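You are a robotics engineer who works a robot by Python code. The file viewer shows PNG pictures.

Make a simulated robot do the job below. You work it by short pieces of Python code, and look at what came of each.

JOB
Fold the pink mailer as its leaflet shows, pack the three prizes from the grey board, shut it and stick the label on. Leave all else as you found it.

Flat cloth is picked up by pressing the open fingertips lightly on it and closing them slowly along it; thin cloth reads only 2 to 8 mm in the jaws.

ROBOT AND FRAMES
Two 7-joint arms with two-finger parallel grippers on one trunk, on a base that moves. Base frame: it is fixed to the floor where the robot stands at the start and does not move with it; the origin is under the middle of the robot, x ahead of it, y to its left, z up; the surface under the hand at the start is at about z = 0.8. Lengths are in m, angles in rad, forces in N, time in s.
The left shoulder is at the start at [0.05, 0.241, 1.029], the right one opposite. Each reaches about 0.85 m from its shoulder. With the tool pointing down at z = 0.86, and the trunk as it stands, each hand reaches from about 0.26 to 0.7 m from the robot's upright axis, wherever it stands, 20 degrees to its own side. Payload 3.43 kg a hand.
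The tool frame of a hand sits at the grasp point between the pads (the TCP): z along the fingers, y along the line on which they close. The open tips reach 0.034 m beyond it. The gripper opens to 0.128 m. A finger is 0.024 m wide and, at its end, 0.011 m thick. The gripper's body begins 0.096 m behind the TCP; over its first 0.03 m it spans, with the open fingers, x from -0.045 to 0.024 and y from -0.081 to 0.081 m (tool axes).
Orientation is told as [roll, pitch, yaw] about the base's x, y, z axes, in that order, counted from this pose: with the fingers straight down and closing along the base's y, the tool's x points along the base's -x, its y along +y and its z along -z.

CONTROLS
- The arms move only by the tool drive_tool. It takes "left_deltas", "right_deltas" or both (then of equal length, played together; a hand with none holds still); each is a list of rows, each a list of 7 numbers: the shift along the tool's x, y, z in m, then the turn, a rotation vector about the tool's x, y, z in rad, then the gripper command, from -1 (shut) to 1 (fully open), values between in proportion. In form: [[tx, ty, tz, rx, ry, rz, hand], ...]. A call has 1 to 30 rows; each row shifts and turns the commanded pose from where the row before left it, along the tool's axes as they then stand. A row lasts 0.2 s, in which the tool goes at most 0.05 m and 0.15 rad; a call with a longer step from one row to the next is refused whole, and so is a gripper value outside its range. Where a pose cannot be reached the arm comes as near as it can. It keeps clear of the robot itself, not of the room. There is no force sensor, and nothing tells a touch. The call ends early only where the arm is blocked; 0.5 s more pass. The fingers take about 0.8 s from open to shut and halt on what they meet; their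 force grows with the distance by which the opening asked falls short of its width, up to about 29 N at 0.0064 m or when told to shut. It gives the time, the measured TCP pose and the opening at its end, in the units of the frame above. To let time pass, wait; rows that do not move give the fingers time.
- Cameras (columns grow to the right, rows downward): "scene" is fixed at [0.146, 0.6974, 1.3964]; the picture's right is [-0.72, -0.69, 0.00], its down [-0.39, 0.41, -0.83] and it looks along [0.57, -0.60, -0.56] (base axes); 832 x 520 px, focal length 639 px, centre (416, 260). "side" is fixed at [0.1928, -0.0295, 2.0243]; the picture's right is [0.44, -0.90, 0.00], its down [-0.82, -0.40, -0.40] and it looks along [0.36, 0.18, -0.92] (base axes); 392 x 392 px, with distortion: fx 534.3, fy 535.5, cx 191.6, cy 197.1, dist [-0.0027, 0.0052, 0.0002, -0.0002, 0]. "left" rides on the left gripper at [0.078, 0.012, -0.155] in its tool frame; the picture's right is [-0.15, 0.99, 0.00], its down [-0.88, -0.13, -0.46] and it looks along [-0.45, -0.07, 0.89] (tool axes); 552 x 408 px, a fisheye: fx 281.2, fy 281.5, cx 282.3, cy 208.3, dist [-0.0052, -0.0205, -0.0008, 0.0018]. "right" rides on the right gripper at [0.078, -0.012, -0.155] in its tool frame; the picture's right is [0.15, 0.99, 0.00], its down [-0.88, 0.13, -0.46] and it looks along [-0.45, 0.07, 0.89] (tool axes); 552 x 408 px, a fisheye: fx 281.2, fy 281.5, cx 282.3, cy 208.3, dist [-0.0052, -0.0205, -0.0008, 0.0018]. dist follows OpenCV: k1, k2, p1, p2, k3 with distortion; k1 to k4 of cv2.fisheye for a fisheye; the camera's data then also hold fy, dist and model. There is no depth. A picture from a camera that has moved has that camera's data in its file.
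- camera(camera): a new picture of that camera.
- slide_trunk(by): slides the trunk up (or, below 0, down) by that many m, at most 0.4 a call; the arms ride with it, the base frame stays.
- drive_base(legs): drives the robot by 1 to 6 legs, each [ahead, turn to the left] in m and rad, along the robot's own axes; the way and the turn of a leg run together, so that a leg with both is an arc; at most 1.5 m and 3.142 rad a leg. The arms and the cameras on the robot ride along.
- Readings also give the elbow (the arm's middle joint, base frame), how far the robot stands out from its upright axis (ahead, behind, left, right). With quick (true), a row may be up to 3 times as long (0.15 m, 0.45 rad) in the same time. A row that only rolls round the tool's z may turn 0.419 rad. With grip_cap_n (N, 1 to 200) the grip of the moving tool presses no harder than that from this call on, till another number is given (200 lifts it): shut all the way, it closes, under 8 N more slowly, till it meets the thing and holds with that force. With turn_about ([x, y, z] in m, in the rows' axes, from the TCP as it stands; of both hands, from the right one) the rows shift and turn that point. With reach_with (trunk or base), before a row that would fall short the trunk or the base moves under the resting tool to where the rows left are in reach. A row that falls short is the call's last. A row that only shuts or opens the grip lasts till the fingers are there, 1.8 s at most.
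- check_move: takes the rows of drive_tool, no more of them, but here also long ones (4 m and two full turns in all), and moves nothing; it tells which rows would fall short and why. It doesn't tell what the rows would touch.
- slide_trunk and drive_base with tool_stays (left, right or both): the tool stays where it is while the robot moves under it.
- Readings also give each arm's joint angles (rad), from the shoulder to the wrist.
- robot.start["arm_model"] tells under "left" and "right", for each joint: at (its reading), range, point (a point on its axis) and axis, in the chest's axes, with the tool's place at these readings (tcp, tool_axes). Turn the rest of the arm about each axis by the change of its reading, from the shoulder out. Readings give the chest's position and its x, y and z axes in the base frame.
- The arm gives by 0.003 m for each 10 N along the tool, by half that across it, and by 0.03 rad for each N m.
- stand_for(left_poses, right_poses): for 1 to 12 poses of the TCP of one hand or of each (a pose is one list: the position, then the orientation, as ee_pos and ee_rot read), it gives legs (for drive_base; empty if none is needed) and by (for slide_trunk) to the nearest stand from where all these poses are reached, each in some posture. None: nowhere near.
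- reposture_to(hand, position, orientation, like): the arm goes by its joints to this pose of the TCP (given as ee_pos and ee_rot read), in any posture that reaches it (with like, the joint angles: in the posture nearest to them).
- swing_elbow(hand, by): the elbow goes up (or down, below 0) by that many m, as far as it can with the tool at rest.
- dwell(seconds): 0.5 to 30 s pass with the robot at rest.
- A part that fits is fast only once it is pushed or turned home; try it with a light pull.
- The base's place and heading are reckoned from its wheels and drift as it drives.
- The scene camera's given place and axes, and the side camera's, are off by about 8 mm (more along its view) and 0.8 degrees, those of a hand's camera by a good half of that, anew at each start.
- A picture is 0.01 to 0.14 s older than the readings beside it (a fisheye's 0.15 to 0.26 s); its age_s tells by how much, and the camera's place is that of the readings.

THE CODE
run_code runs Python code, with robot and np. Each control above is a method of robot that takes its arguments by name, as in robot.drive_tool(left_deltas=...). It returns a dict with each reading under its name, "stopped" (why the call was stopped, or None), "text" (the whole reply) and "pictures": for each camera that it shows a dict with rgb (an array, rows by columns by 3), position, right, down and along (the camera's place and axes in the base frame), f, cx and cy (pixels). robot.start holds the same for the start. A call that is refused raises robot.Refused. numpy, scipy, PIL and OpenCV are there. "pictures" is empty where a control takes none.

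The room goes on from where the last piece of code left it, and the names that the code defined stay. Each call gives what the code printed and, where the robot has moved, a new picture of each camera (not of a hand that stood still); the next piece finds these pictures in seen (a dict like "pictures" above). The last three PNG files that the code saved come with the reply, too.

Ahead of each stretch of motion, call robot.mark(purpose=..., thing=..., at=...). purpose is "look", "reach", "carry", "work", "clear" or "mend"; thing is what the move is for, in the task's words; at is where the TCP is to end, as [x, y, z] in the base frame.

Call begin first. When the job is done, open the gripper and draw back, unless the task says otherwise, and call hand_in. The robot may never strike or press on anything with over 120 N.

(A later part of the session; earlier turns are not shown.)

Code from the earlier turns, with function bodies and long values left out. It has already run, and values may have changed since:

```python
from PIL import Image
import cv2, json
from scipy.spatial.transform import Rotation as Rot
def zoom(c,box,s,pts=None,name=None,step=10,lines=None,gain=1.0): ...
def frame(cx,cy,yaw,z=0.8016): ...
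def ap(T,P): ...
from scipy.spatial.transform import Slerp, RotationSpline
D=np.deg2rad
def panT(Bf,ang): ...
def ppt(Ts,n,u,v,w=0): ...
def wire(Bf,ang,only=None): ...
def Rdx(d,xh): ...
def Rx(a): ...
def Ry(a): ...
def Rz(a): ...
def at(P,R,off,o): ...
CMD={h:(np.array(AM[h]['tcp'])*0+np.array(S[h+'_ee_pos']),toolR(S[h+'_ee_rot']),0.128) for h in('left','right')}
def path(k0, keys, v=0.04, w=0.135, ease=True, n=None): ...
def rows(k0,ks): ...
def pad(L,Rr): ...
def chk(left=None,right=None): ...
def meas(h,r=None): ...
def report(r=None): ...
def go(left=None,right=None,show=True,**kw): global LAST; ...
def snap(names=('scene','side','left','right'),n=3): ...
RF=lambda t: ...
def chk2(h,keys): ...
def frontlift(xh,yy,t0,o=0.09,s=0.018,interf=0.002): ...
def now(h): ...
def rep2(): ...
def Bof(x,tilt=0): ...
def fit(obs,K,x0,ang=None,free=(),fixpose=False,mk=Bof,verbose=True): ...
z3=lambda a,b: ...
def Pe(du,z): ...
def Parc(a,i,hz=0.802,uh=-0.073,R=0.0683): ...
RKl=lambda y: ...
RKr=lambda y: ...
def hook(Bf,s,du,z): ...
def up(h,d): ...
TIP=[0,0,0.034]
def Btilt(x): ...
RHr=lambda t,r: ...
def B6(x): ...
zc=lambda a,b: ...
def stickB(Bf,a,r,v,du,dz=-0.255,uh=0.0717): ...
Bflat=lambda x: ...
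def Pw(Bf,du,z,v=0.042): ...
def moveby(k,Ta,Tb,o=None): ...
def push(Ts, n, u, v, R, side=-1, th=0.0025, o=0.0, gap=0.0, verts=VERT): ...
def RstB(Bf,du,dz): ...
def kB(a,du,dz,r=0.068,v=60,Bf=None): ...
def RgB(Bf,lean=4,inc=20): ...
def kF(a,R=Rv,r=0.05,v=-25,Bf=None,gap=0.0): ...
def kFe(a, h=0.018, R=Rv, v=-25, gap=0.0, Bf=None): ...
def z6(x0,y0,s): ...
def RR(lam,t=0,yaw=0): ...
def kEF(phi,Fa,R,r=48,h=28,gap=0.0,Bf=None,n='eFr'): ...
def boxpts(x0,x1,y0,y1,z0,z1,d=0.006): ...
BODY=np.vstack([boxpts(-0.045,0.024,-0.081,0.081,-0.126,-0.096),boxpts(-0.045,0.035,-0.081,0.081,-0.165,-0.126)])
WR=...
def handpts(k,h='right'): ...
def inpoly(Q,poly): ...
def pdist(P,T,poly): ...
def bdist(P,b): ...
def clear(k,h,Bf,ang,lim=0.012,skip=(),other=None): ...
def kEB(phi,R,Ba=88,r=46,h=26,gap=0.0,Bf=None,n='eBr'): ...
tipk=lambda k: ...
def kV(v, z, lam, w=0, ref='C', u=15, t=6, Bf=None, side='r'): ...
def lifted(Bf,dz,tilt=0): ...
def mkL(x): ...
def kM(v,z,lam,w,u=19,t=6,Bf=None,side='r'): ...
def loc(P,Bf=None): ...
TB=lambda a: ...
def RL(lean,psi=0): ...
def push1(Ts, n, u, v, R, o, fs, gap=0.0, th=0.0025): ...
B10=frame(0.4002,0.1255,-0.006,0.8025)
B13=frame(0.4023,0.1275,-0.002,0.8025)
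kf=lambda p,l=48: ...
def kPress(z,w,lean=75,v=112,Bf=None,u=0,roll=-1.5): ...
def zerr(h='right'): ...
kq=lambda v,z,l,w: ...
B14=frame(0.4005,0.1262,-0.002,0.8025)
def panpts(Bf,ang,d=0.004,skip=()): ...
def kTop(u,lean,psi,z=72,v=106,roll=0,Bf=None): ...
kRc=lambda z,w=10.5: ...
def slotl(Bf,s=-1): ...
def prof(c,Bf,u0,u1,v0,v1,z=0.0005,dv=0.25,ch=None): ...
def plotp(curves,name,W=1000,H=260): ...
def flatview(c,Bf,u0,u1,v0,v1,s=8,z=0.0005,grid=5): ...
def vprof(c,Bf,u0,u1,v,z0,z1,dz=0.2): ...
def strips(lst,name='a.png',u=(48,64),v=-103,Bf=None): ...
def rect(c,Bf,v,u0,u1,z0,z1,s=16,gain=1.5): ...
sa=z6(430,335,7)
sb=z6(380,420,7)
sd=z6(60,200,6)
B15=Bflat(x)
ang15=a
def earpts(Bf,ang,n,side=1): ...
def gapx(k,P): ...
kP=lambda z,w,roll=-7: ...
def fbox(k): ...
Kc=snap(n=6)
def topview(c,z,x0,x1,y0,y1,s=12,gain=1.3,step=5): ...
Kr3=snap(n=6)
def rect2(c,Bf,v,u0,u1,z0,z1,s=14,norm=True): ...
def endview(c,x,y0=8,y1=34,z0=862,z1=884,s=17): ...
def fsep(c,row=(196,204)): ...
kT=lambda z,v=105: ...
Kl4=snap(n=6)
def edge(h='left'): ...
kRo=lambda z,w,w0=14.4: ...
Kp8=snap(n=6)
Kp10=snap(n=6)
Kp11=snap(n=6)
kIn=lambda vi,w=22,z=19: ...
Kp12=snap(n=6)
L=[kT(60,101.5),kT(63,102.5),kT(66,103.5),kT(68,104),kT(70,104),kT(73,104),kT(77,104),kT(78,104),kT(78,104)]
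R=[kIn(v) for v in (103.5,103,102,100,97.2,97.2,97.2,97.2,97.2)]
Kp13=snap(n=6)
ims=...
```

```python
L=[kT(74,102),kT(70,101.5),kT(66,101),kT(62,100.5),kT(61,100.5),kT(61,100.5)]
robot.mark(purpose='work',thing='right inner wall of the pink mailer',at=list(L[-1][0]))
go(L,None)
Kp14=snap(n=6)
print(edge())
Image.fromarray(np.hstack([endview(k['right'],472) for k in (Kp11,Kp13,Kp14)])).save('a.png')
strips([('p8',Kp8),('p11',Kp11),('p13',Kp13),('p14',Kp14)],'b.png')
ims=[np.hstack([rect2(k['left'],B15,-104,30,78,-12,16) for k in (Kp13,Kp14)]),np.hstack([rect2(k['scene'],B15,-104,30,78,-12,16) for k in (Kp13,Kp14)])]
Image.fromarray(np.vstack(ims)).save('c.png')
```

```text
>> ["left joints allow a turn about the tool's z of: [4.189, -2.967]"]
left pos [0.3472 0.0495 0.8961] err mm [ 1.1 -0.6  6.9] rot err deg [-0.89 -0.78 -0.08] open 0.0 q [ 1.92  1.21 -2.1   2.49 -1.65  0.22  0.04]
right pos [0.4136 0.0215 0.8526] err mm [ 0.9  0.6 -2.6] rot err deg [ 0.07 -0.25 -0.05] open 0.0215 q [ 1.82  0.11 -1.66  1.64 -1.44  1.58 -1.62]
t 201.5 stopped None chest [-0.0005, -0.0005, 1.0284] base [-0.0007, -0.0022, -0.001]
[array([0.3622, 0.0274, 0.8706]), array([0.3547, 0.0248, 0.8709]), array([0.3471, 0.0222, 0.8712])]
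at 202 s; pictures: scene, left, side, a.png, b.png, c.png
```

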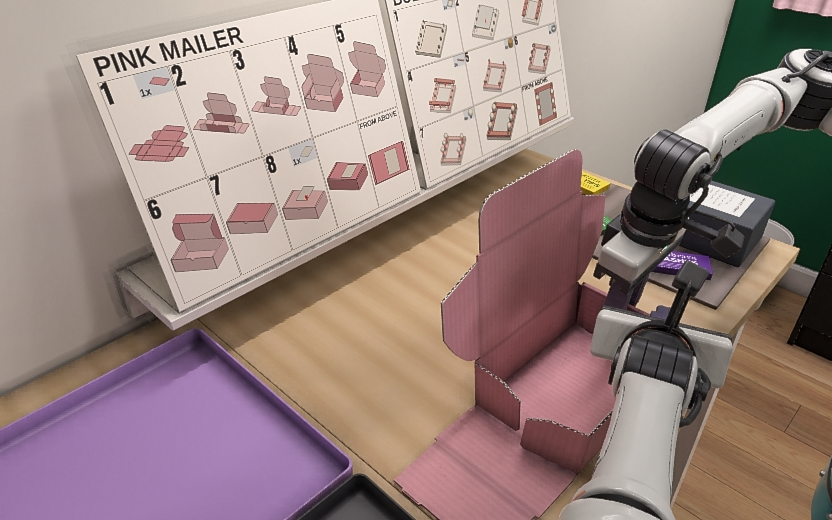

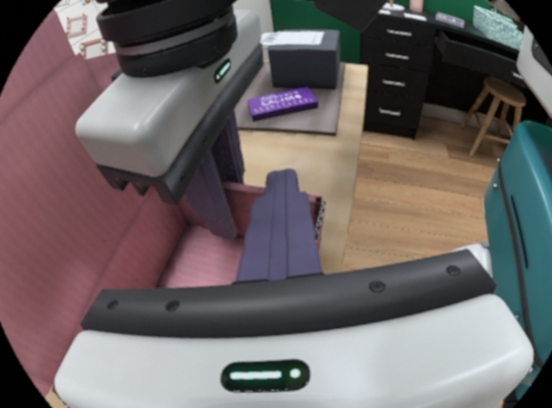

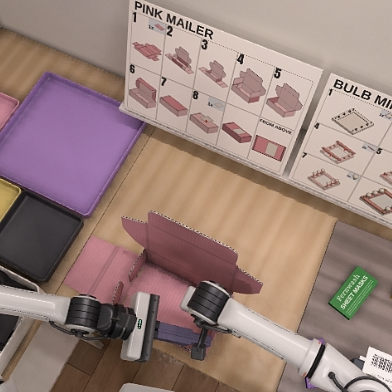

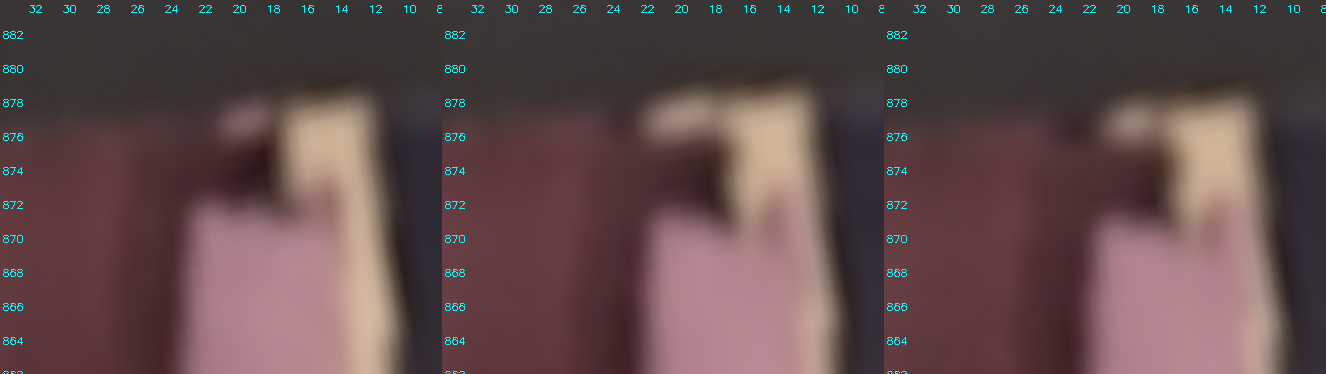

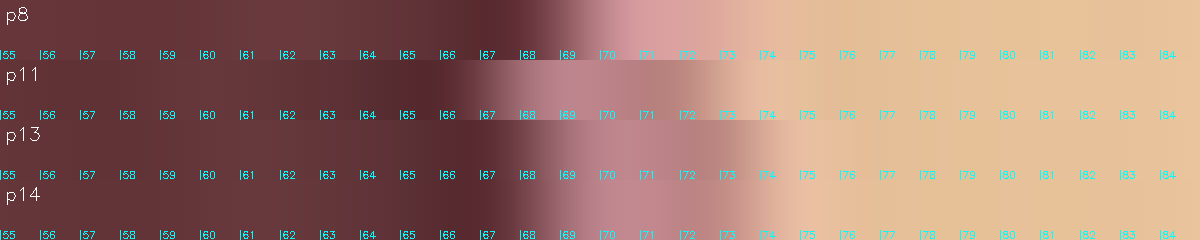

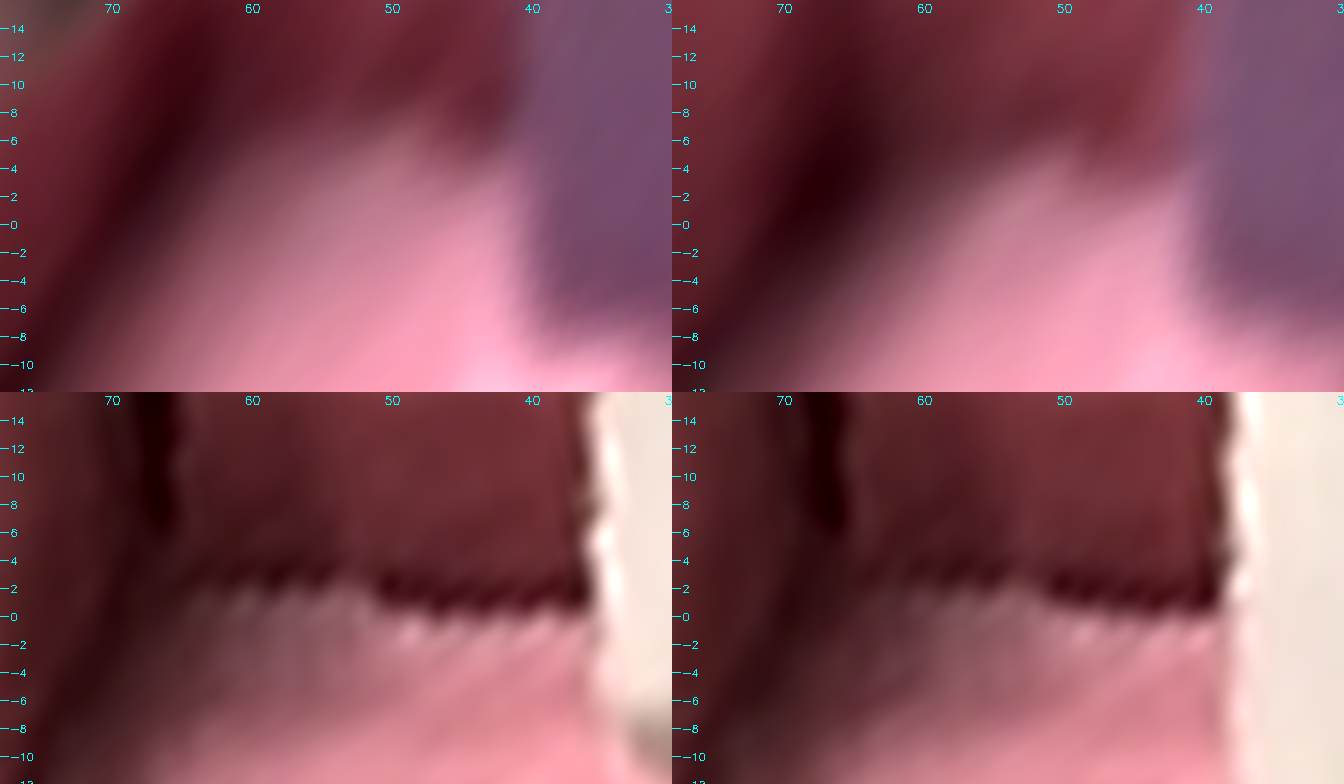

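```python
def desc(k,Bf):
    p,R,o=k; return (loc(p+R@np.array(TIP),Bf).tolist(), (Bf[:3,:3].T@R[:,2]).round(2).tolist(),(Bf[:3,:3].T@R[:,1]).round(2).tolist(),round(o*1000))
for nm in ('keysFL','keysBL','keysR','keysI'):
    print(nm)
    for k in globals()[nm]:
        try: print('  ',desc(k,B13 if nm[-1]=='L' else B10))
        except Exception as e: print('  ',k)
print(BODY.min(0),BODY.max(0),WR.min(0),WR.max(0))
```

```text
keysFL
   ([-107.0, 153.3, 24.2], [0.0, -0.62, -0.79], [-1.0, -0.0, -0.0], 0)
   ([-76.9, 154.8, 29.0], [0.0, -0.63, -0.78], [-1.0, -0.0, -0.0], 0)
   ([-59.9, 149.4, 28.2], [0.0, -0.66, -0.75], [-1.0, -0.0, -0.0], 0)
   ([-46.0, 136.7, 30.9], [0.0, -0.68, -0.73], [-1.0, -0.0, -0.0], 0)
   ([-37.8, 117.9, 32.5], [0.0, -0.72, -0.69], [-1.0, -0.0, -0.0], 0)
   ([-35.9, 103.4, 32.8], [0.0, -0.74, -0.67], [-1.0, -0.0, -0.0], 0)
   ([-38.2, 89.8, 32.3], [0.0, -0.74, -0.67], [-1.0, -0.0, -0.0], 0)
   ([-43.2, 79.5, 31.3], [0.0, -0.74, -0.67], [-1.0, -0.0, -0.0], 0)
   ([-49.1, 72.1, 30.1], [0.0, -0.74, -0.67], [-1.0, -0.0, -0.0], 0)
keysBL
   ([65.0, 152.9, 25.5], [0.0, -0.86, -0.52], [-1.0, -0.0, -0.0], 30)
   ([50.6, 154.2, 28.4], [0.0, -0.84, -0.54], [-1.0, -0.0, -0.0], 30)
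   ([35.7, 150.3, 31.4], [0.0, -0.82, -0.57], [-1.0, -0.0, -0.0], 30)
   ([22.3, 140.5, 34.1], [0.02, -0.8, -0.6], [-1.0, -0.02, -0.0], 30)
   ([12.8, 124.7, 36.1], [0.06, -0.8, -0.6], [-1.0, -0.07, -0.0], 30)
   ([9.4, 105.5, 36.8], [0.11, -0.8, -0.59], [-0.99, -0.14, -0.0], 30)
   ([11.7, 88.5, 36.3], [0.16, -0.81, -0.56], [-0.98, -0.19, -0.0], 30)
   ([17.1, 76.6, 35.3], [0.19, -0.82, -0.54], [-0.97, -0.23, -0.0], 30)
   ([24.1, 68.0, 33.9], [0.2, -0.81, -0.54], [-0.97, -0.24, -0.0], 30)
   ([32.1, 61.8, 32.2], [0.2, -0.81, -0.54], [-0.97, -0.24, -0.0], 30)
keysR
   ([30.8, -89.2, 27.5], [0.23, 0.44, -0.87], [-0.12, 0.9, 0.42], 0)
   ([26.8, -108.4, 27.7], [0.23, 0.47, -0.85], [-0.13, 0.88, 0.45], 0)
   ([30.2, -126.1, 27.6], [0.18, 0.5, -0.85], [-0.11, 0.87, 0.49], 0)
   ([21.5, -175.3, 52.6], [0.12, 0.5, -0.86], [-0.07, 0.87, 0.5], 0)
   ([18.5, -235.3, 94.5], [0.09, 0.5, -0.86], [-0.05, 0.87, 0.5], 0)
   ([18.6, -278.3, 94.5], [0.09, 0.5, -0.86], [-0.05, 0.87, 0.5], 0)
   ([18.6, -282.2, 80.4], [0.09, 0.52, -0.85], [-0.06, 0.86, 0.51], 0)
keysI
   ([41.7, -279.9, 70.0], [0.09, 0.54, -0.83], [-0.06, 0.84, 0.54], 0)
   ([51.7, -270.4, 56.4], [0.08, 0.6, -0.79], [-0.07, 0.8, 0.6], 0)
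   ([53.7, -257.1, 47.0], [0.08, 0.64, -0.76], [-0.07, 0.77, 0.64], 0)
   ([53.7, -247.1, 44.0], [0.08, 0.64, -0.76], [-0.07, 0.77, 0.64], 0)
[-0.045 -0.081 -0.165] [ 0.035  0.081 -0.096] [-0.048 -0.048 -0.305] [ 0.048  0.048 -0.165]
at 202 s; pictures: none, as the robot has not moved
```

```python
K=Kp10
obs=[('scene','B',141,109.3,sa(321,184)),('scene','eBl',135,152,sa(521,338)),('scene','eBl',122,177,sa(627,460)),('scene','eBl',77,177,sa(622,659)),
('scene','Sl',72.5,181.5,sb(382,131)),('scene','Sl',-72.5,181.5,sb(1110,686)),('scene','Il',66,254.5,sb(98,428)),
('scene','eFl',-122,177,sa(677,585)),('scene','eFl',-135,152,sa(845,603)),('scene','eFl',-77,177,sa(632,762)),('scene','F',-140,109.3,sa(1110,700)),('scene','F',-71.7,109.3,sa(1035,968)),
('side','Il',66,254.5,sd(196,212)),('side','Il',-66,254.5,sd(14,497)),('side','Sl',72.5,181.5,sd(355,274)),('side','Wl',252,162,sd(365,99)),('side','Wr',252,-162,sd(1213,500)),('side','eBl',122,177,sd(413,447)),('side','eFl',-122,177,sd(357,485))]
x,a=fit(obs,K,[0.402,0.13,-0.01],ang15,free=('F','B','L','eFl','eBl','Sl'),mk=Bflat)
B16=Bflat(x); ang16=dict(a,Pr=85,Ir=95,Sr=90)
print(ap(B16,[0.016,-0.1088,0.019]))
zoom(Kp13['scene'],(380,140,680,520),3.2,name='a.png',lines=wire(B16,ang16),gain=1.2,step=20)
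Image.fromarray(topview(Kp13['right'],873,320,480,0,45,6)).save('b.png')
```

```text
pose [ 0.4024  0.1306 -0.0074] {'F': np.float64(86.4), 'B': np.float64(85.0), 'L': np.float64(-0.9), 'eFl': np.float64(75.1), 'eBl': np.float64(87.0), 'Sl': np.float64(-1.1)} res [-0.5, -0.7, -1.1, -1.5, 0.9, 0.6, 0.4, 1.1, 0.5, -0.2, 0.3, -0.1, -0.3, 0.2, -0.4, -0.4, -0.3, -0.8, -0.3, 0.0, 2.0, -0.2, -0.9, 0.7, -1.1, 0.0, -0.0, 0.6, -0.0, 0.2, -0.2, -0.8, 1.0, 1.1, -0.3, 0.9, -0.4, -0.7]
[0.41761403 0.02164458 0.8215    ]
at 202 s; pictures: a.png, b.png
```

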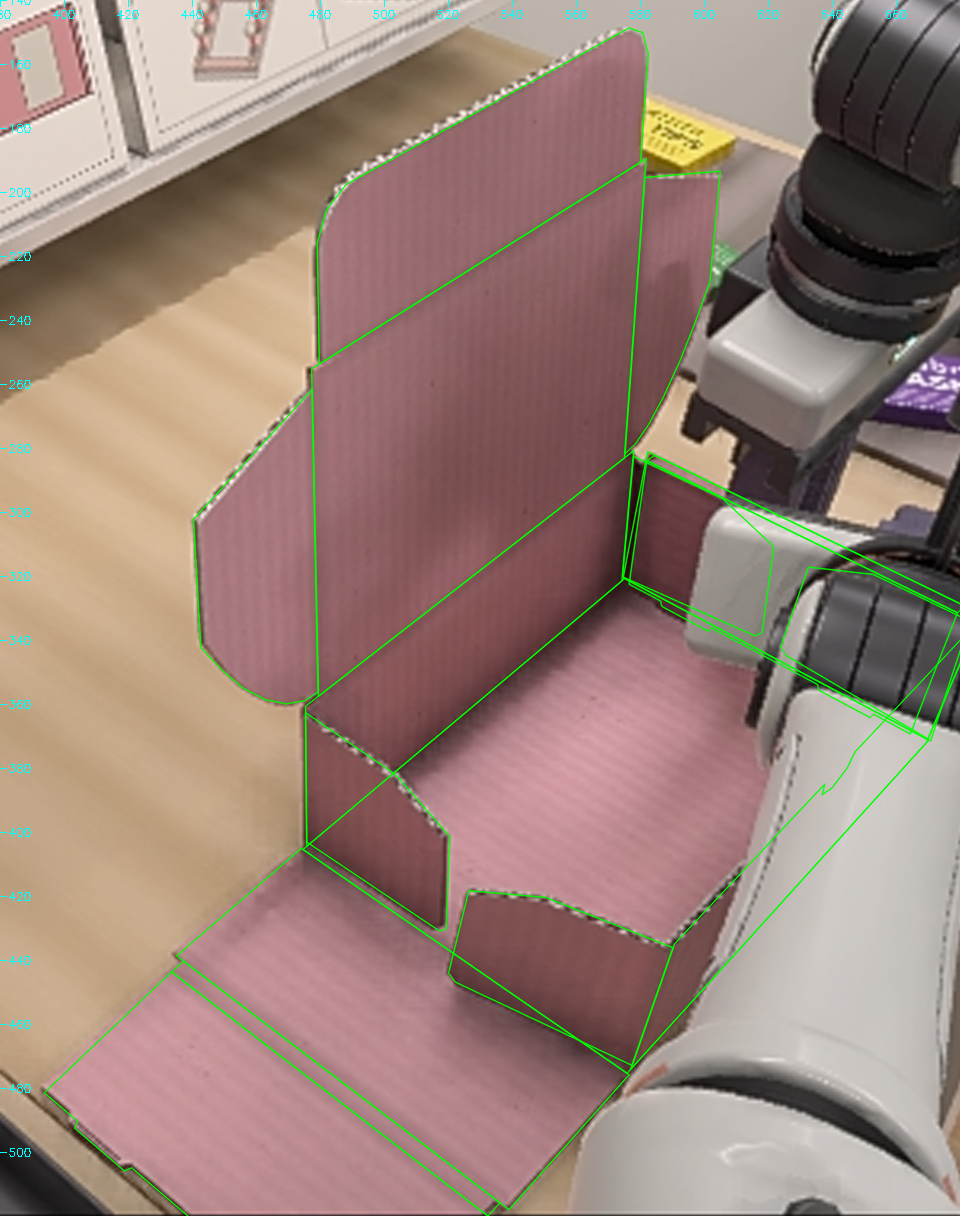

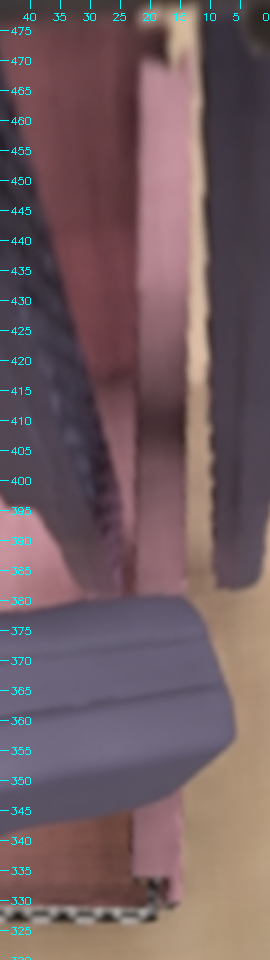

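```python
Rh=B16[:3,:3]@RR(0,6)
kH=at([0.4165,0.0192,0.8245],Rh,TIP,0.003)
Re=RL(48)
ke=lambda phi,gap=0.0,r=45: kEF(phi,85.5,Re,r=r,h=30,gap=gap,Bf=B16,n='eFl')
k0=CMD['left']
keys=[kT(80,98), kPress(90,0,lean=60,Bf=B16,v=-20,u=-44,roll=0), kPress(90,0,lean=52,Bf=B16,v=110,u=-30,roll=0)]
e0=ke(75,0.010); keys+=[(e0[0]+[0,0.004,0.035],Re,0.0),e0]
L1=path(k0,keys,v=0.045)
L2=path(e0,[ke(p) for p in (78,90,105,120,135,150,160,168)],v=0.018)+[ke(168)]
e1=ke(84,0.012)
L3=path(ke(168),[ke(p,0.002) for p in (150,130,110,95)]+[e1,(e1[0]+[0.005,0.02,0.02],Re,0.0)],v=0.025)
Lall=L1+L2+L3
Rall=[CMD['right']]*2+path(CMD['right'],[(kH[0],kH[1],0.021)],n=2,ease=False)+[kH]
a=dict(ang16,Sl=0)
for i,k in enumerate(Lall): print(i,loc(k[0]+k[1]@TIP,B16),clear(k,'left',B16,a,other=(Rall+[kH]*40)[i],skip=('eFl',) if i>=len(L1) else ()))
chk(Lall,Rall)
```

```text
0 [ -46.5 -106.5   90.9] f+/Pr:10 f+/Ir:10 f-/Pr:10 f-/Ir:10 f-/other body:19
1 [-47.1 -91.1  91.1] f-/other body:11
2 [-45.3 -66.3  90.8] f-/other body:16
3 [-43.1 -37.4  90.2] 
4 [-37.5   0.2  89.2] 
5 [-32.2  44.3  88.2] 
6 [-30.   87.3  87.1] 
7 [-35.  135.5  77.4] 
8 [-36.7 146.7  52.2] 
9 [-36.7 143.4  32.8] 
10 [-33.6 133.6  33.1] 
11 [-28.5 117.3  33.5] 
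12 [-27.8 100.3  33.5] 
13 [-33.6  84.4  33.1] 
14 [-45.1  71.8  32.2] f+/F:10
15 [-50.9  68.2  31.7] f+/F:5
16 [-50.9  68.2  31.7] f+/F:5
17 [-39.9  75.6  32.6] 
18 [-28.6  93.5  33.5] 
19 [-27.4 114.9  33.6] 
20 [-31.8 136.3  33.2] 
21 [-29.7 152.5  44.1] 
22 [-27.  157.5  53.2] 
23 rows: every row is in reach
at 202 s; pictures: scene, side
```

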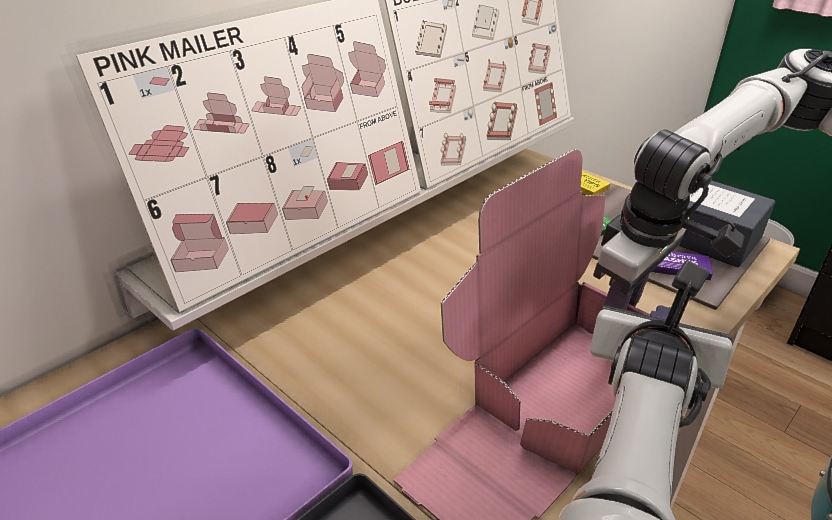

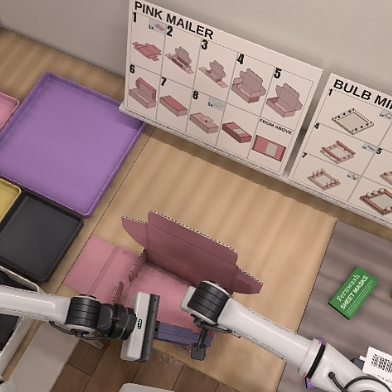

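```python
robot.mark(purpose='reach',thing='front left ear of the pink mailer',at=list(L1[-1][0]))
go(L1,Rall,show=False)
robot.mark(purpose='work',thing='front left ear of the pink mailer',at=list(L3[-1][0]))
go(L2+L3,None)
K=snap(n=4); Kq1=K
zoom(K['scene'],(380,140,700,520),3.2,name='a.png',lines=wire(B16,dict(ang16,eFl=87)),gain=1.2,step=20)
zoom(K['left'],(120,40,440,300),3.5,name='b.png',lines=wire(B16,dict(ang16,eFl=87),only=['eFl','eBl','F','base']),gain=1.2,step=20)
Image.fromarray(np.vstack([rect2(k['scene'],B15,-104,-65,75,-14,16,s=10) for k in (Kc,K)])).save('c.png')
```

```text
>> ["left joints allow a turn about the tool's z of: [1.571, -4.363]", "right joints allow a turn about the tool's z of: [4.712, -1.396]"]
>> ["left joints allow a turn about the tool's z of: [1.571, -4.363]"]
left pos [0.3779 0.3161 0.8803] err mm [1.4 2.5 1.8] rot err deg [-0.01 -0.11 -0.2 ] open 0.0 q [ 1.65  1.53 -1.62  1.79 -0.74  1.4  -1.38]
right pos [0.4145 0.0201 0.8567] err mm [ 1.6  0.9 -1.6] rot err deg [-0.11 -0.19  0.36] open 0.0089 q [ 1.82  0.18 -1.64  1.7  -1.44  1.51 -1.63]
t 207.1 stopped None chest [0.0004, -0.0009, 1.0282] base [-0.0007, -0.0022, -0.001]
at 207 s; pictures: scene, right, left, side, a.png, b.png, c.png
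```

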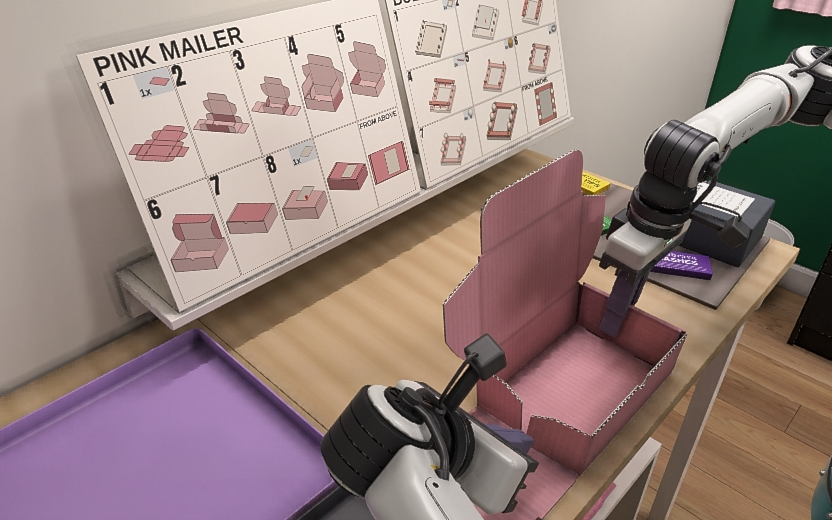

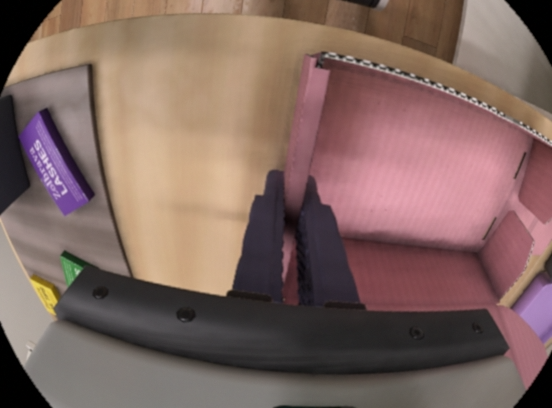

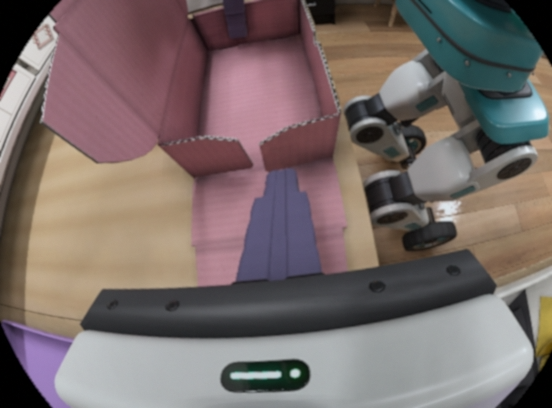

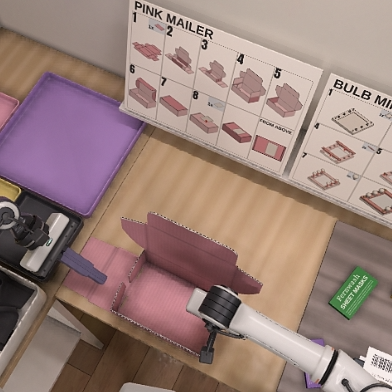

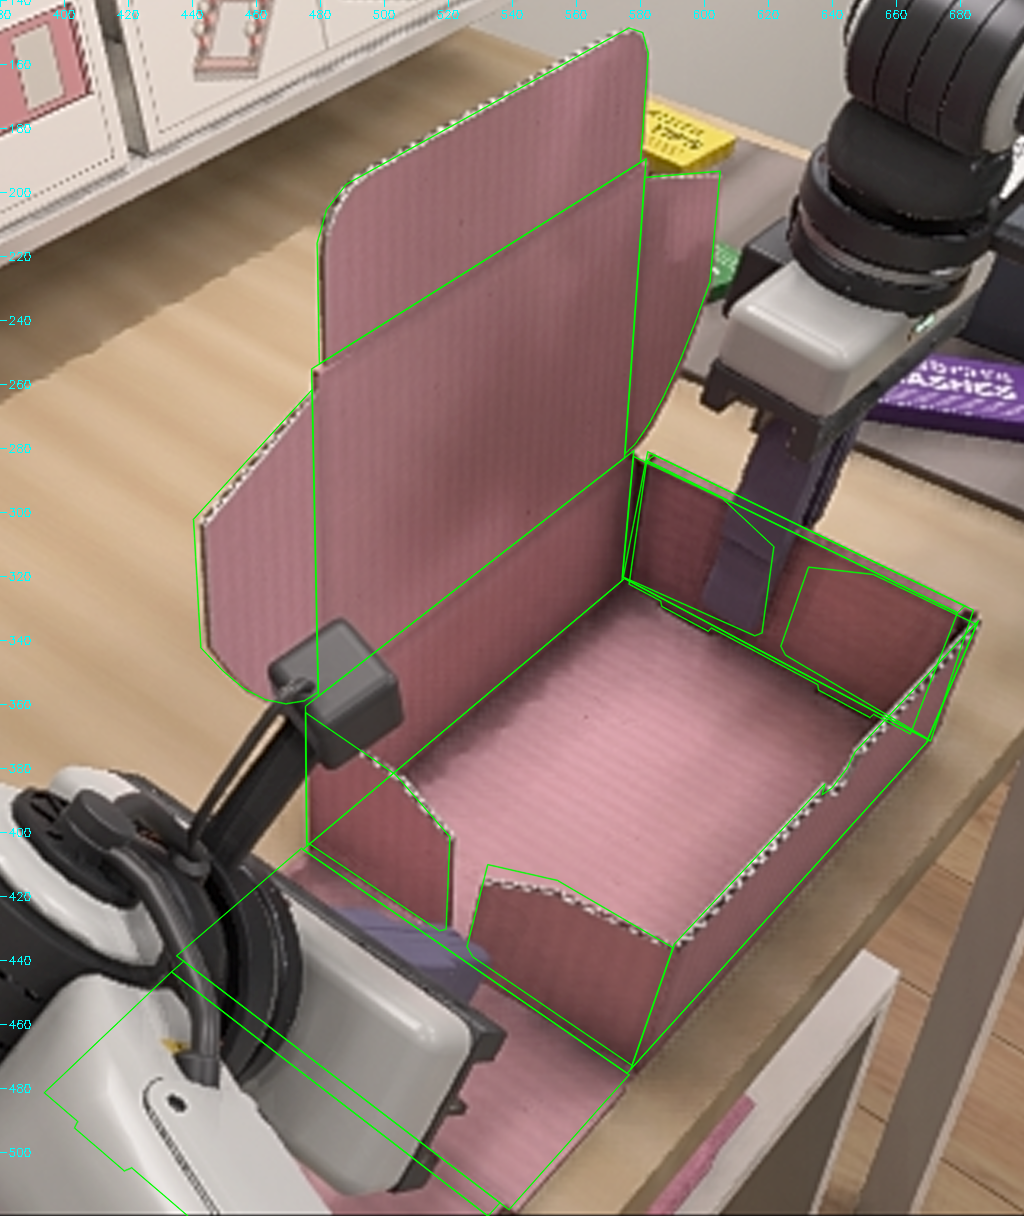

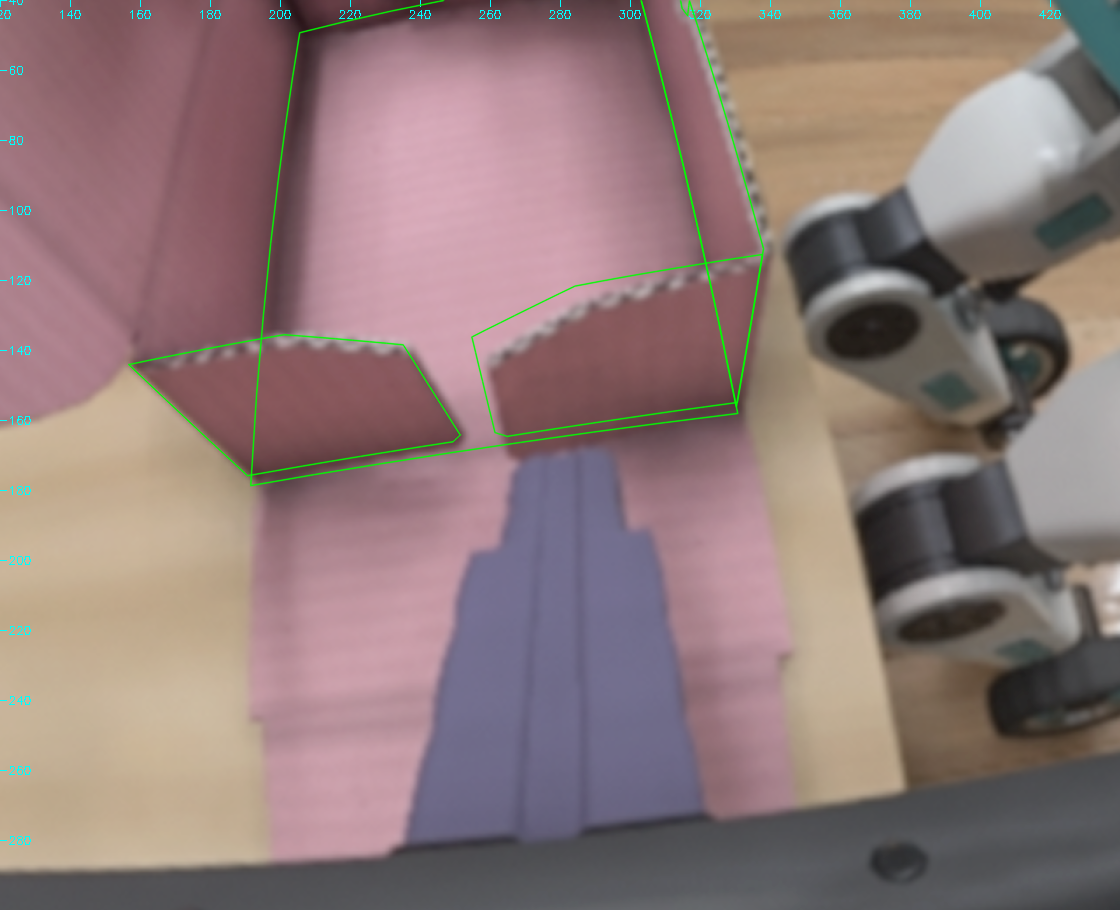

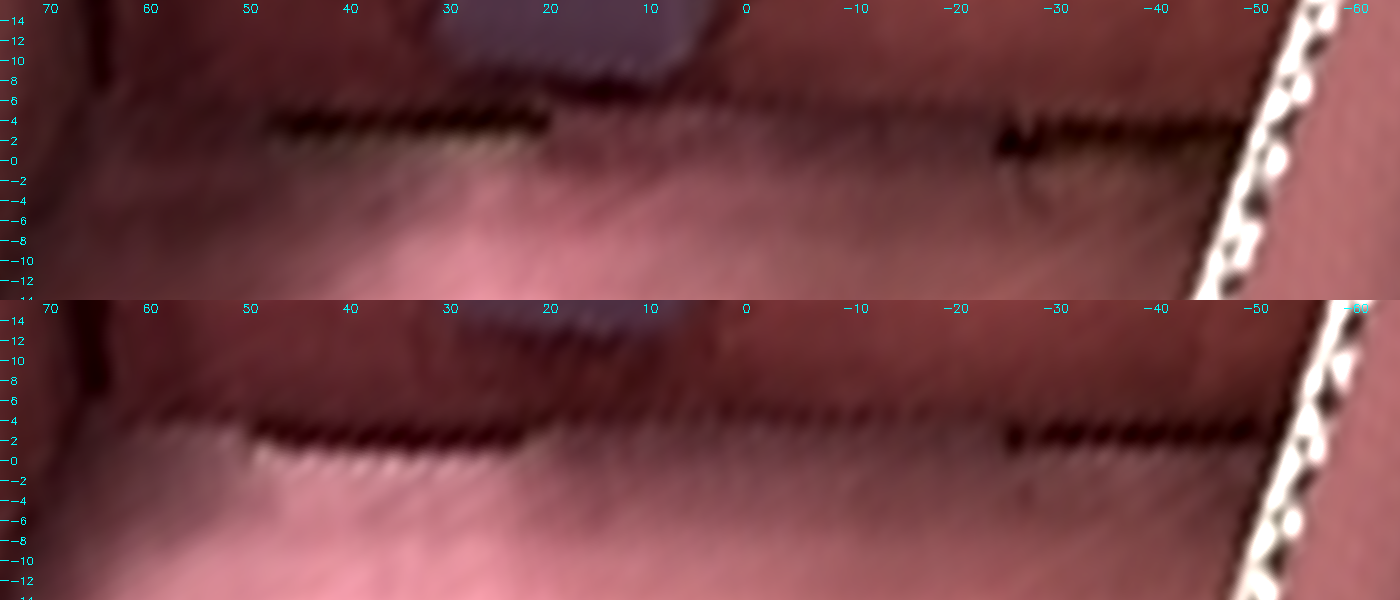

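```python
VS=111.8; LS=69.6; LP=5.4; LI=67.0
def shape(S,P,I):
    d=lambda a:np.array([np.cos(D(a)),np.sin(D(a))])
    h0=np.array([VS,0.]); h1=h0+LS*d(S); h2=h1+LP*d(S+P); return h0,h1,h2,d(S+P+I)
def ipt(S,P,I,r):
    h0,h1,h2,e=shape(S,P,I); return h2+r*e+1.25*np.array([e[1],-e[0]])
th=lambda M: M if M<24 else (M-16)/0.33
def state(F,r=48):
    I=th(F*r); P=th(F*(r+LP*np.cos(D(I)))); S=th(F*(r+LP*np.cos(D(I))+LS*np.cos(D(P+I)))); return min(S,90),P,I
for F in (0.1,0.2,0.25,0.3,0.35,0.4,0.45,0.5): print(F,np.round(state(F),1))
# key list: (S,P,I,lam,w,ref,r)
KS=[(21,7,6,45,0,'C',47),(32,11,10,45,6,'C',47),(50,14,12,45,22,'C',47),(70,17,15,45,42,'C',47),(84,21,18,45,52,'C',47),(89,26,24,44,56,'Q',38),(89,36,34,40,57,'Q',38),(89,46,45,33,55,'Q',38),(89,56,56,23,47,'Q',39),(89,68,67,13,37,'Q',40),(89,78,77,5,26,'Q',41),(89,78,87,-1,17.5,'Q',42)]
def mk(S,P,I,lam,w,ref,r):
    c=ipt(S,P,I,r)
    if S+P+I<90-lam: c=ipt(S,P,I,67)+(67-r)*np.array([-np.sin(D(lam)),-np.cos(D(lam))])
    if ref=='Q': w=(VS+1.25+LS*0.55*np.cos(D(S))+0.6-c[0])/np.cos(D(lam))
    return c,w
im=np.full((900,1500,3),255,np.uint8); sc_=5; T2=lambda p:(int((p[0]-10)*sc_),int(880-p[1]*sc_))
for j,(S,P,I,lam,w,ref,r) in enumerate(KS):
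    col=tuple(int(x) for x in cv2.applyColorMap(np.uint8([[j*21]]),cv2.COLORMAP_JET)[0,0]*0.8)
    h0,h1,h2,e=shape(S,P,I); cv2.polylines(im,[np.array([T2(p) for p in (h0,h1,h2,h2+69.6*e)])],False,col,3)
    c,w2=mk(S,P,I,lam,w,ref,r); w=w2 if ref=='Q' else w
    ax=np.array([np.sin(D(lam)),np.cos(D(lam))]); n=np.array([np.cos(D(lam)),-np.sin(D(lam))]); Q=c+(11*n if ref=='C' else 0); O=Q+w*n
    for p,s in ((Q,-1),(O,1)): cv2.polylines(im,[np.array([T2(q) for q in (p+60*ax,p,p+s*11*n,p+s*11*n+40*ax,p+s*19*n+40*ax,p+s*19*n+60*ax)])],False,col,1)
    print(j,S+P+I,c.round(1),round(w,1),'O',O.round(1))
cv2.line(im,T2((10,-1.25)),T2((310,-1.25)),(0,0,0),1)
Image.fromarray(im).save('a.png')
```

```text
0.1 [12.2  5.3  4.8]
0.2 [23.7 10.7  9.6]
0.25 [39.5 13.3 12. ]
0.3 [54.5 16.  14.4]
0.35 [68.1 18.6 16.8]
0.4 [80.1 21.2 19.2]
0.45 [90.  23.9 21.6]
0.5 [90.  31.7 24.2]
0 34 [223.6  49.8] 0 O [231.4  42. ]
1 53 [204.1  77.3] 6 O [216.1  65.3]
2 76 [171.5 103.5] 22 O [194.8  80.1]
3 102 [127.3 117. ] 42 O [164.8  79.6]
4 123 [ 93.1 114.5] 52 O [137.7  70. ]
5 139 [ 82.9 100.4] 43.7 O [114.3  70. ]
6 159 [74.9 88.8] 51.5 O [114.3  55.7]
7 180 [71.2 74.7] 51.4 O [114.3  46.7]
8 201 [71.7 59.9] 46.3 O [114.3  41.8]
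9 224 [78.4 44.8] 36.9 O [114.3  36.5]
10 244 [88.7 34.5] 25.8 O [114.3  32.3]
11 254 [95.  30.8] 19.3 O [114.3  31.1]
at 207 s; pictures: a.png
```

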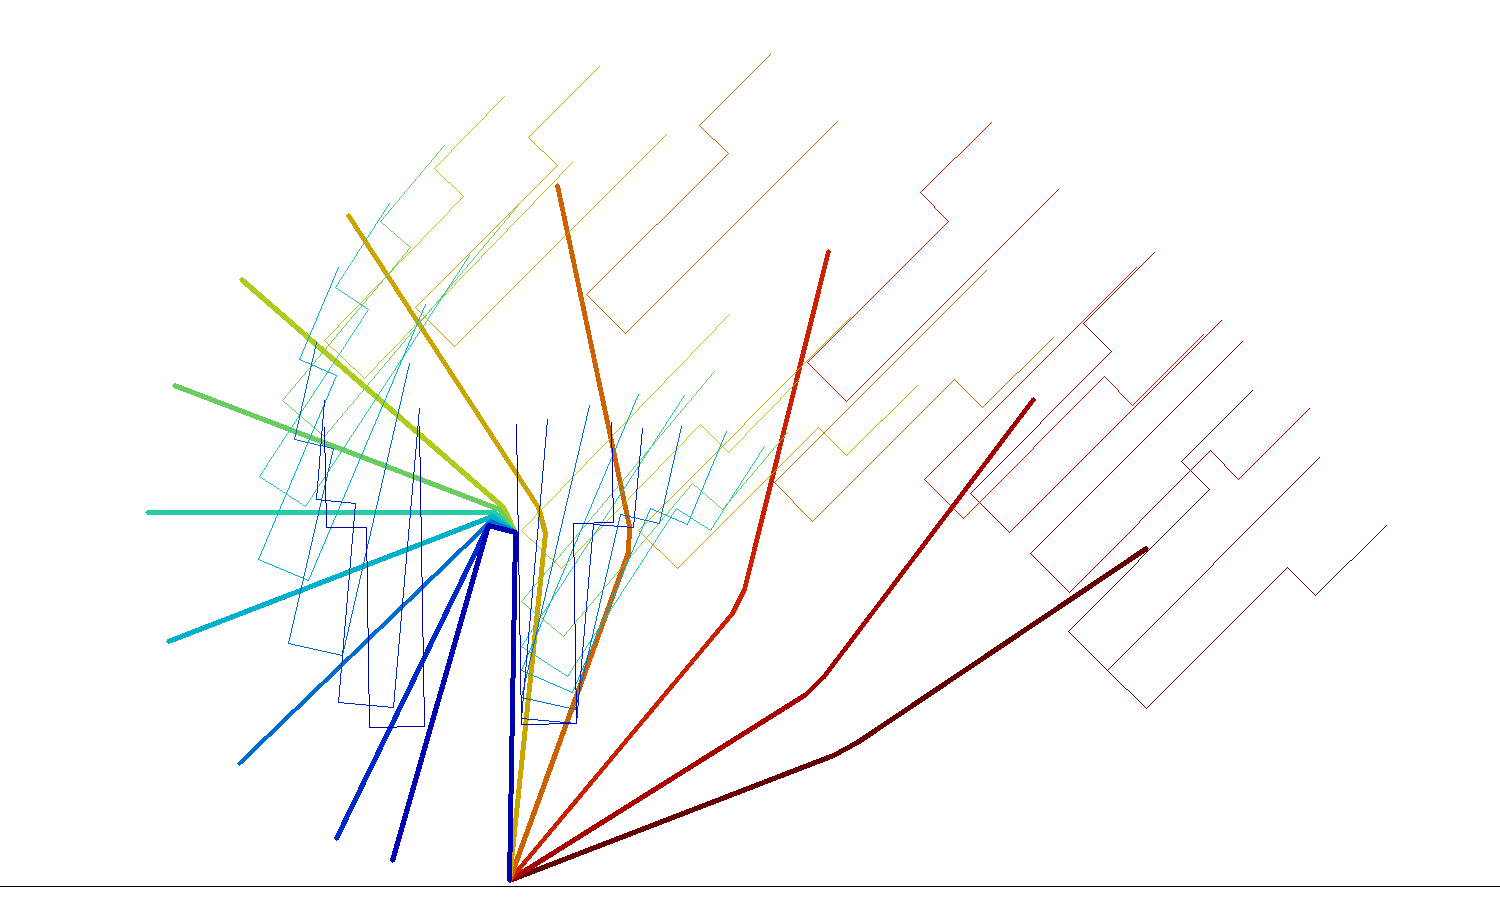

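```python
B17=frame(0.4017,0.1305,-0.003,0.8025); Bn=frame(0.432,0.060,0.0,0.8025)
def tilted(Bf,a,dz=0.0):
    M=np.eye(4); p=np.array([0,-0.113,-0.00125]); M[:3,:3]=Rx(a); M[:3,3]=p-M[:3,:3]@p; T=Bf@M; T[2,3]+=dz; return T
def mixB(s): return frame(*(np.array([0.4017,0.1305,-0.003])*(1-s)+np.array([0.432,0.060,0.0])*s),0.8025)
sm=lambda t:(lambda x:x*x*(3-2*x))(np.clip(t,0,1))
kH0=CMD['right']
N=13
Bs=[tilted(mixB(sm(i/8)),13*sm((i-5)/(N-5)),0.0025*sm(i/2)) for i in range(1,N+1)]
Rm=[moveby(kH0,B17,b) for b in Bs]
kVl=lambda v,z,lam,w=0,ref='C',u=10,Bf=None: kV(v,z,lam,w,ref,u=u,t=6,Bf=Bn if Bf is None else Bf,side='l')
kpre=kVl(262,36,45)
k0=CMD['left']; sl=Slerp([0,1],Rot.from_matrix([k0[1],kpre[1]])); t0=k0[0]+k0[1]@TIP; t1=kpre[0]+kpre[1]@TIP
Lm=[]
for i in range(1,N+1):
    s=(i-0.35*(i==N-0)*0)/N; s=0.75*s+0.25*sm(s); R=sl(s).as_matrix()
    P=t0+(t1-t0)*np.array([sm(i/N),sm(i/7),sm((i-5)/(N-5))])+[0,0,0.006*np.sin(np.pi*min(i/9,1))]
    Lm.append(at(P,R,TIP,0.0))
a=dict(ang16,eFl=83,Sl=0)
for i in range(N): print(i,(Lm[i][0]+Lm[i][1]@TIP).round(3),clear(Lm[i],'left',Bs[i],a,other=Rm[i],lim=0.015),'|',clear(Rm[i],'right',Bs[i],a,skip=('Sr','Pr','Ir','eBr','eFr'),lim=0.015))
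print(np.linalg.norm(np.array(rows(k0,Lm))[:,3:6],axis=1).round(3))
chk(Lm,Rm)
```

```text
0 [0.378 0.291 0.858]  | 
1 [0.381 0.297 0.86 ]  | 
2 [0.386 0.305 0.861]  | 
3 [0.392 0.313 0.862]  | 
4 [0.398 0.322 0.862]  | 
5 [0.406 0.327 0.86 ]  | 
6 [0.413 0.33  0.856]  | 
7 [0.421 0.33  0.85 ]  | 
8 [0.428 0.33  0.843] f+/Il:14 f-/Il:10 | 
9 [0.434 0.33  0.839]  | 
10 [0.439 0.33  0.835]  | 
11 [0.442 0.33  0.832]  | 
12 [0.443 0.33  0.831]  | 
[0.102 0.114 0.125 0.132 0.138 0.141 0.143 0.141 0.138 0.132 0.125 0.114
 0.102]
13 rows: every row is in reach
at 207 s; pictures: scene, side
```

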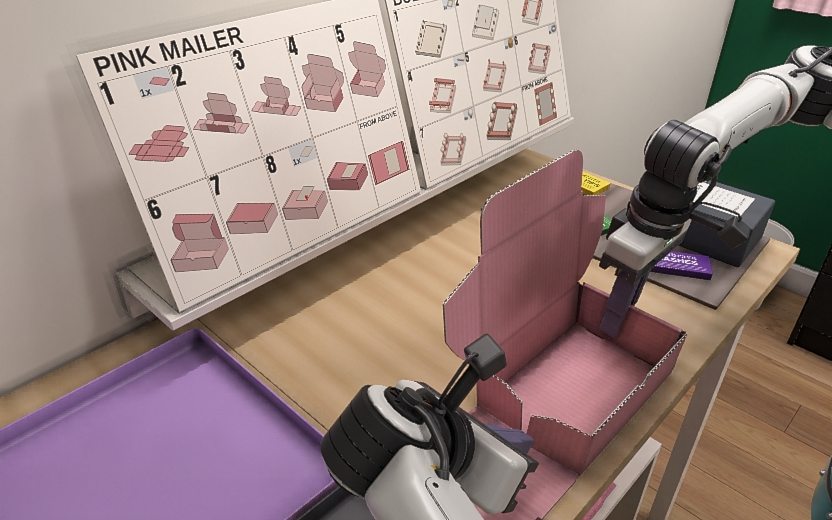

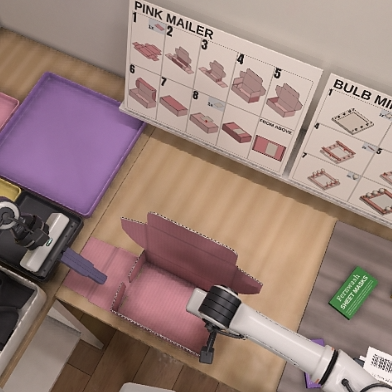

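```python
KS=[(21,7,6,45,0,'C',47),(32,11,10,45,8,'C',47),(50,14,12,47,26,'C',49),(70,17,15,49,48,'C',52),(84,21,18,51,58,'C',53),(88,26,24,50,56,'Q',43),(88,36,34,43,57,'Q',42),(88,46,45,33,55,'Q',41),(88,56,56,23,47,'Q',41),(88,68,67,13,37,'Q',41),(88.5,78,77,5,26,'Q',42),(89,78,87,0,17.5,'Q',42)]
def mk(S,P,I,lam,w,ref,r,m=1.2):
    c=ipt(S,P,I,r)
    if S+P+I<90-lam: c=ipt(S,P,I,67)+(67-r)*np.array([-np.sin(D(lam)),-np.cos(D(lam))])
    if ref=='Q': w=(VS+1.25+LS*0.65*np.cos(D(S))+m-c[0])/np.cos(D(lam))
    return c,w
def flapkeys(Bf):
    out=[]
    for s in KS:
        c,w=mk(*s); out.append(kVl(c[0],c[1],s[3],w,s[5],Bf=Bf))
    return out
FK=flapkeys(Bn)
for s,k in zip(KS,FK):
    a=dict(ang16,eFl=88,Sl=s[0],Pl=s[1],Il=s[2]); O=loc(k[0]+k[1]@np.array([0,k[2]/2,0.034]),Bn)
    print(s,round(k[2]*1000),O,clear(k,'left',Bn,a,other=moveby(kH0,B17,Bn),skip=('Sl','Pl','Il','eBl','eFl'),lim=0.02))
r=chk([Lm[5],Lm[-1]]+FK,None)
```

```text
(21, 7, 6, 45, 0, 'C', 47) 0 [ 10.8 231.4  42. ] 
(32, 11, 10, 45, 8, 'C', 47) 8 [ 11.4 217.5  64. ] 
(50, 14, 12, 47, 26, 'C', 49) 26 [ 12.8 197.2  78.5] 
(70, 17, 15, 49, 48, 'C', 52) 48 [ 14.7 165.   77.6] 
(84, 21, 18, 51, 58, 'C', 53) 58 [ 15.6 133.3  66.2] 
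(88, 26, 24, 50, 56, 'Q', 43) 54 [ 14.3 115.8  62.8] 
(88, 36, 34, 43, 57, 'Q', 42) 59 [ 14.2 115.8  51. ] 
(88, 46, 45, 33, 55, 'Q', 41) 55 [ 13.1 115.8  45.5] 
(88, 56, 56, 23, 47, 'Q', 41) 49 [ 12.  115.8  40.9] 
(88, 68, 67, 13, 37, 'Q', 41) 38 [ 10.9 115.8  36.1] 
(88.5, 78, 77, 5, 26, 'Q', 42) 27 [ 10.2 115.4  31.5] 
(89, 78, 87, 0, 17.5, 'Q', 42) 20 [ 10.  115.   30.8] 
14 rows: every row is in reach
at 207 s; pictures: scene, side
```

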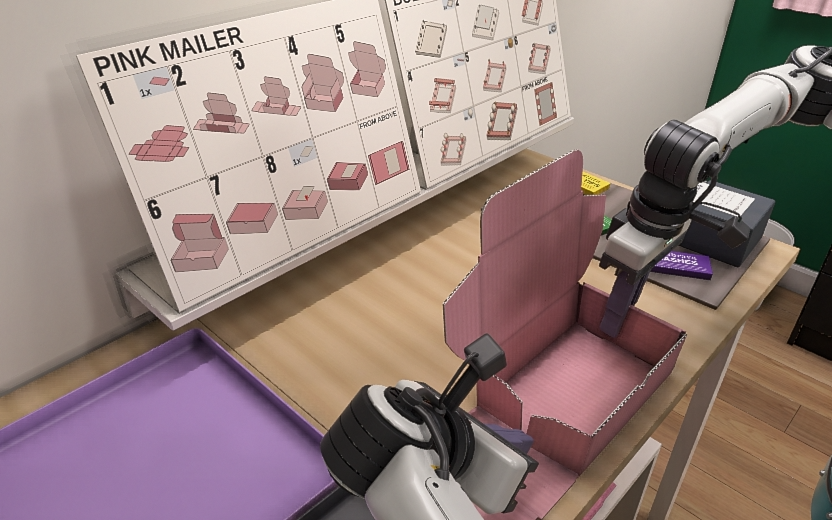

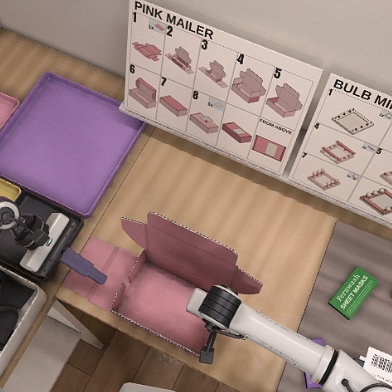

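```python
kpre=kVl(266,36,45); t1=kpre[0]+kpre[1]@TIP
Lm=[]
for i in range(1,N+1):
    s=i/N; s=0.75*s+0.25*sm(s); R=sl(s).as_matrix()
    P=t0+(t1-t0)*np.array([sm(i/N),sm(i/7),sm((i-5)/(N-5))])+[0,0,0.006*np.sin(np.pi*min(i/9,1))]
    Lm.append(at(P,R,TIP,0.0))
robot.mark(purpose='reach',thing='left side flap of the pink mailer',at=list(Lm[-1][0]))
go(Lm+[Lm[-1]],Rm+[Rm[-1]])
K=snap(n=4); Kq2=K
a=dict(ang16,eFl=83,Sl=-5)
zoom(K['scene'],(380,120,740,520),3.0,name='a.png',lines=wire(Bs[-1],a),gain=1.2,step=20)
zoom(K['left'],(100,20,500,330),3.0,name='b.png',lines=wire(Bs[-1],a,only=['eFl','eBl','F','base','Sl','Il']),gain=1.2,step=20)
zoom(K['side'],(80,200,300,360),5,name='c.png',lines=wire(Bs[-1],a,only=['Wl','Wr','L','T','F','base','Sl','Il']),gain=1.2,step=20)
```

```text
>> ["left joints allow a turn about the tool's z of: [0.0, -6.109]", "right joints allow a turn about the tool's z of: [4.887, -1.047]"]
left pos [0.4411 0.3584 0.8563] err mm [0.8 0.6 1.6] rot err deg [-0.15  0.04 -0.07] open 0.0 q [ 0.72  1.28 -0.52  1.52 -1.03  1.58 -3.  ]
right pos [ 0.445  -0.0629  0.8577] err mm [ 1.4  1.2 -2. ] rot err deg [-0.12  0.12  0.27] open 0.0089 q [ 1.75  0.59 -1.6   1.87 -1.44  1.35 -1.85]
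t 211.3 stopped None chest [0.0005, -0.0009, 1.0279] base [-0.0007, -0.0022, -0.001]
at 211 s; pictures: scene, right, left, side, a.png, b.png, c.png
```

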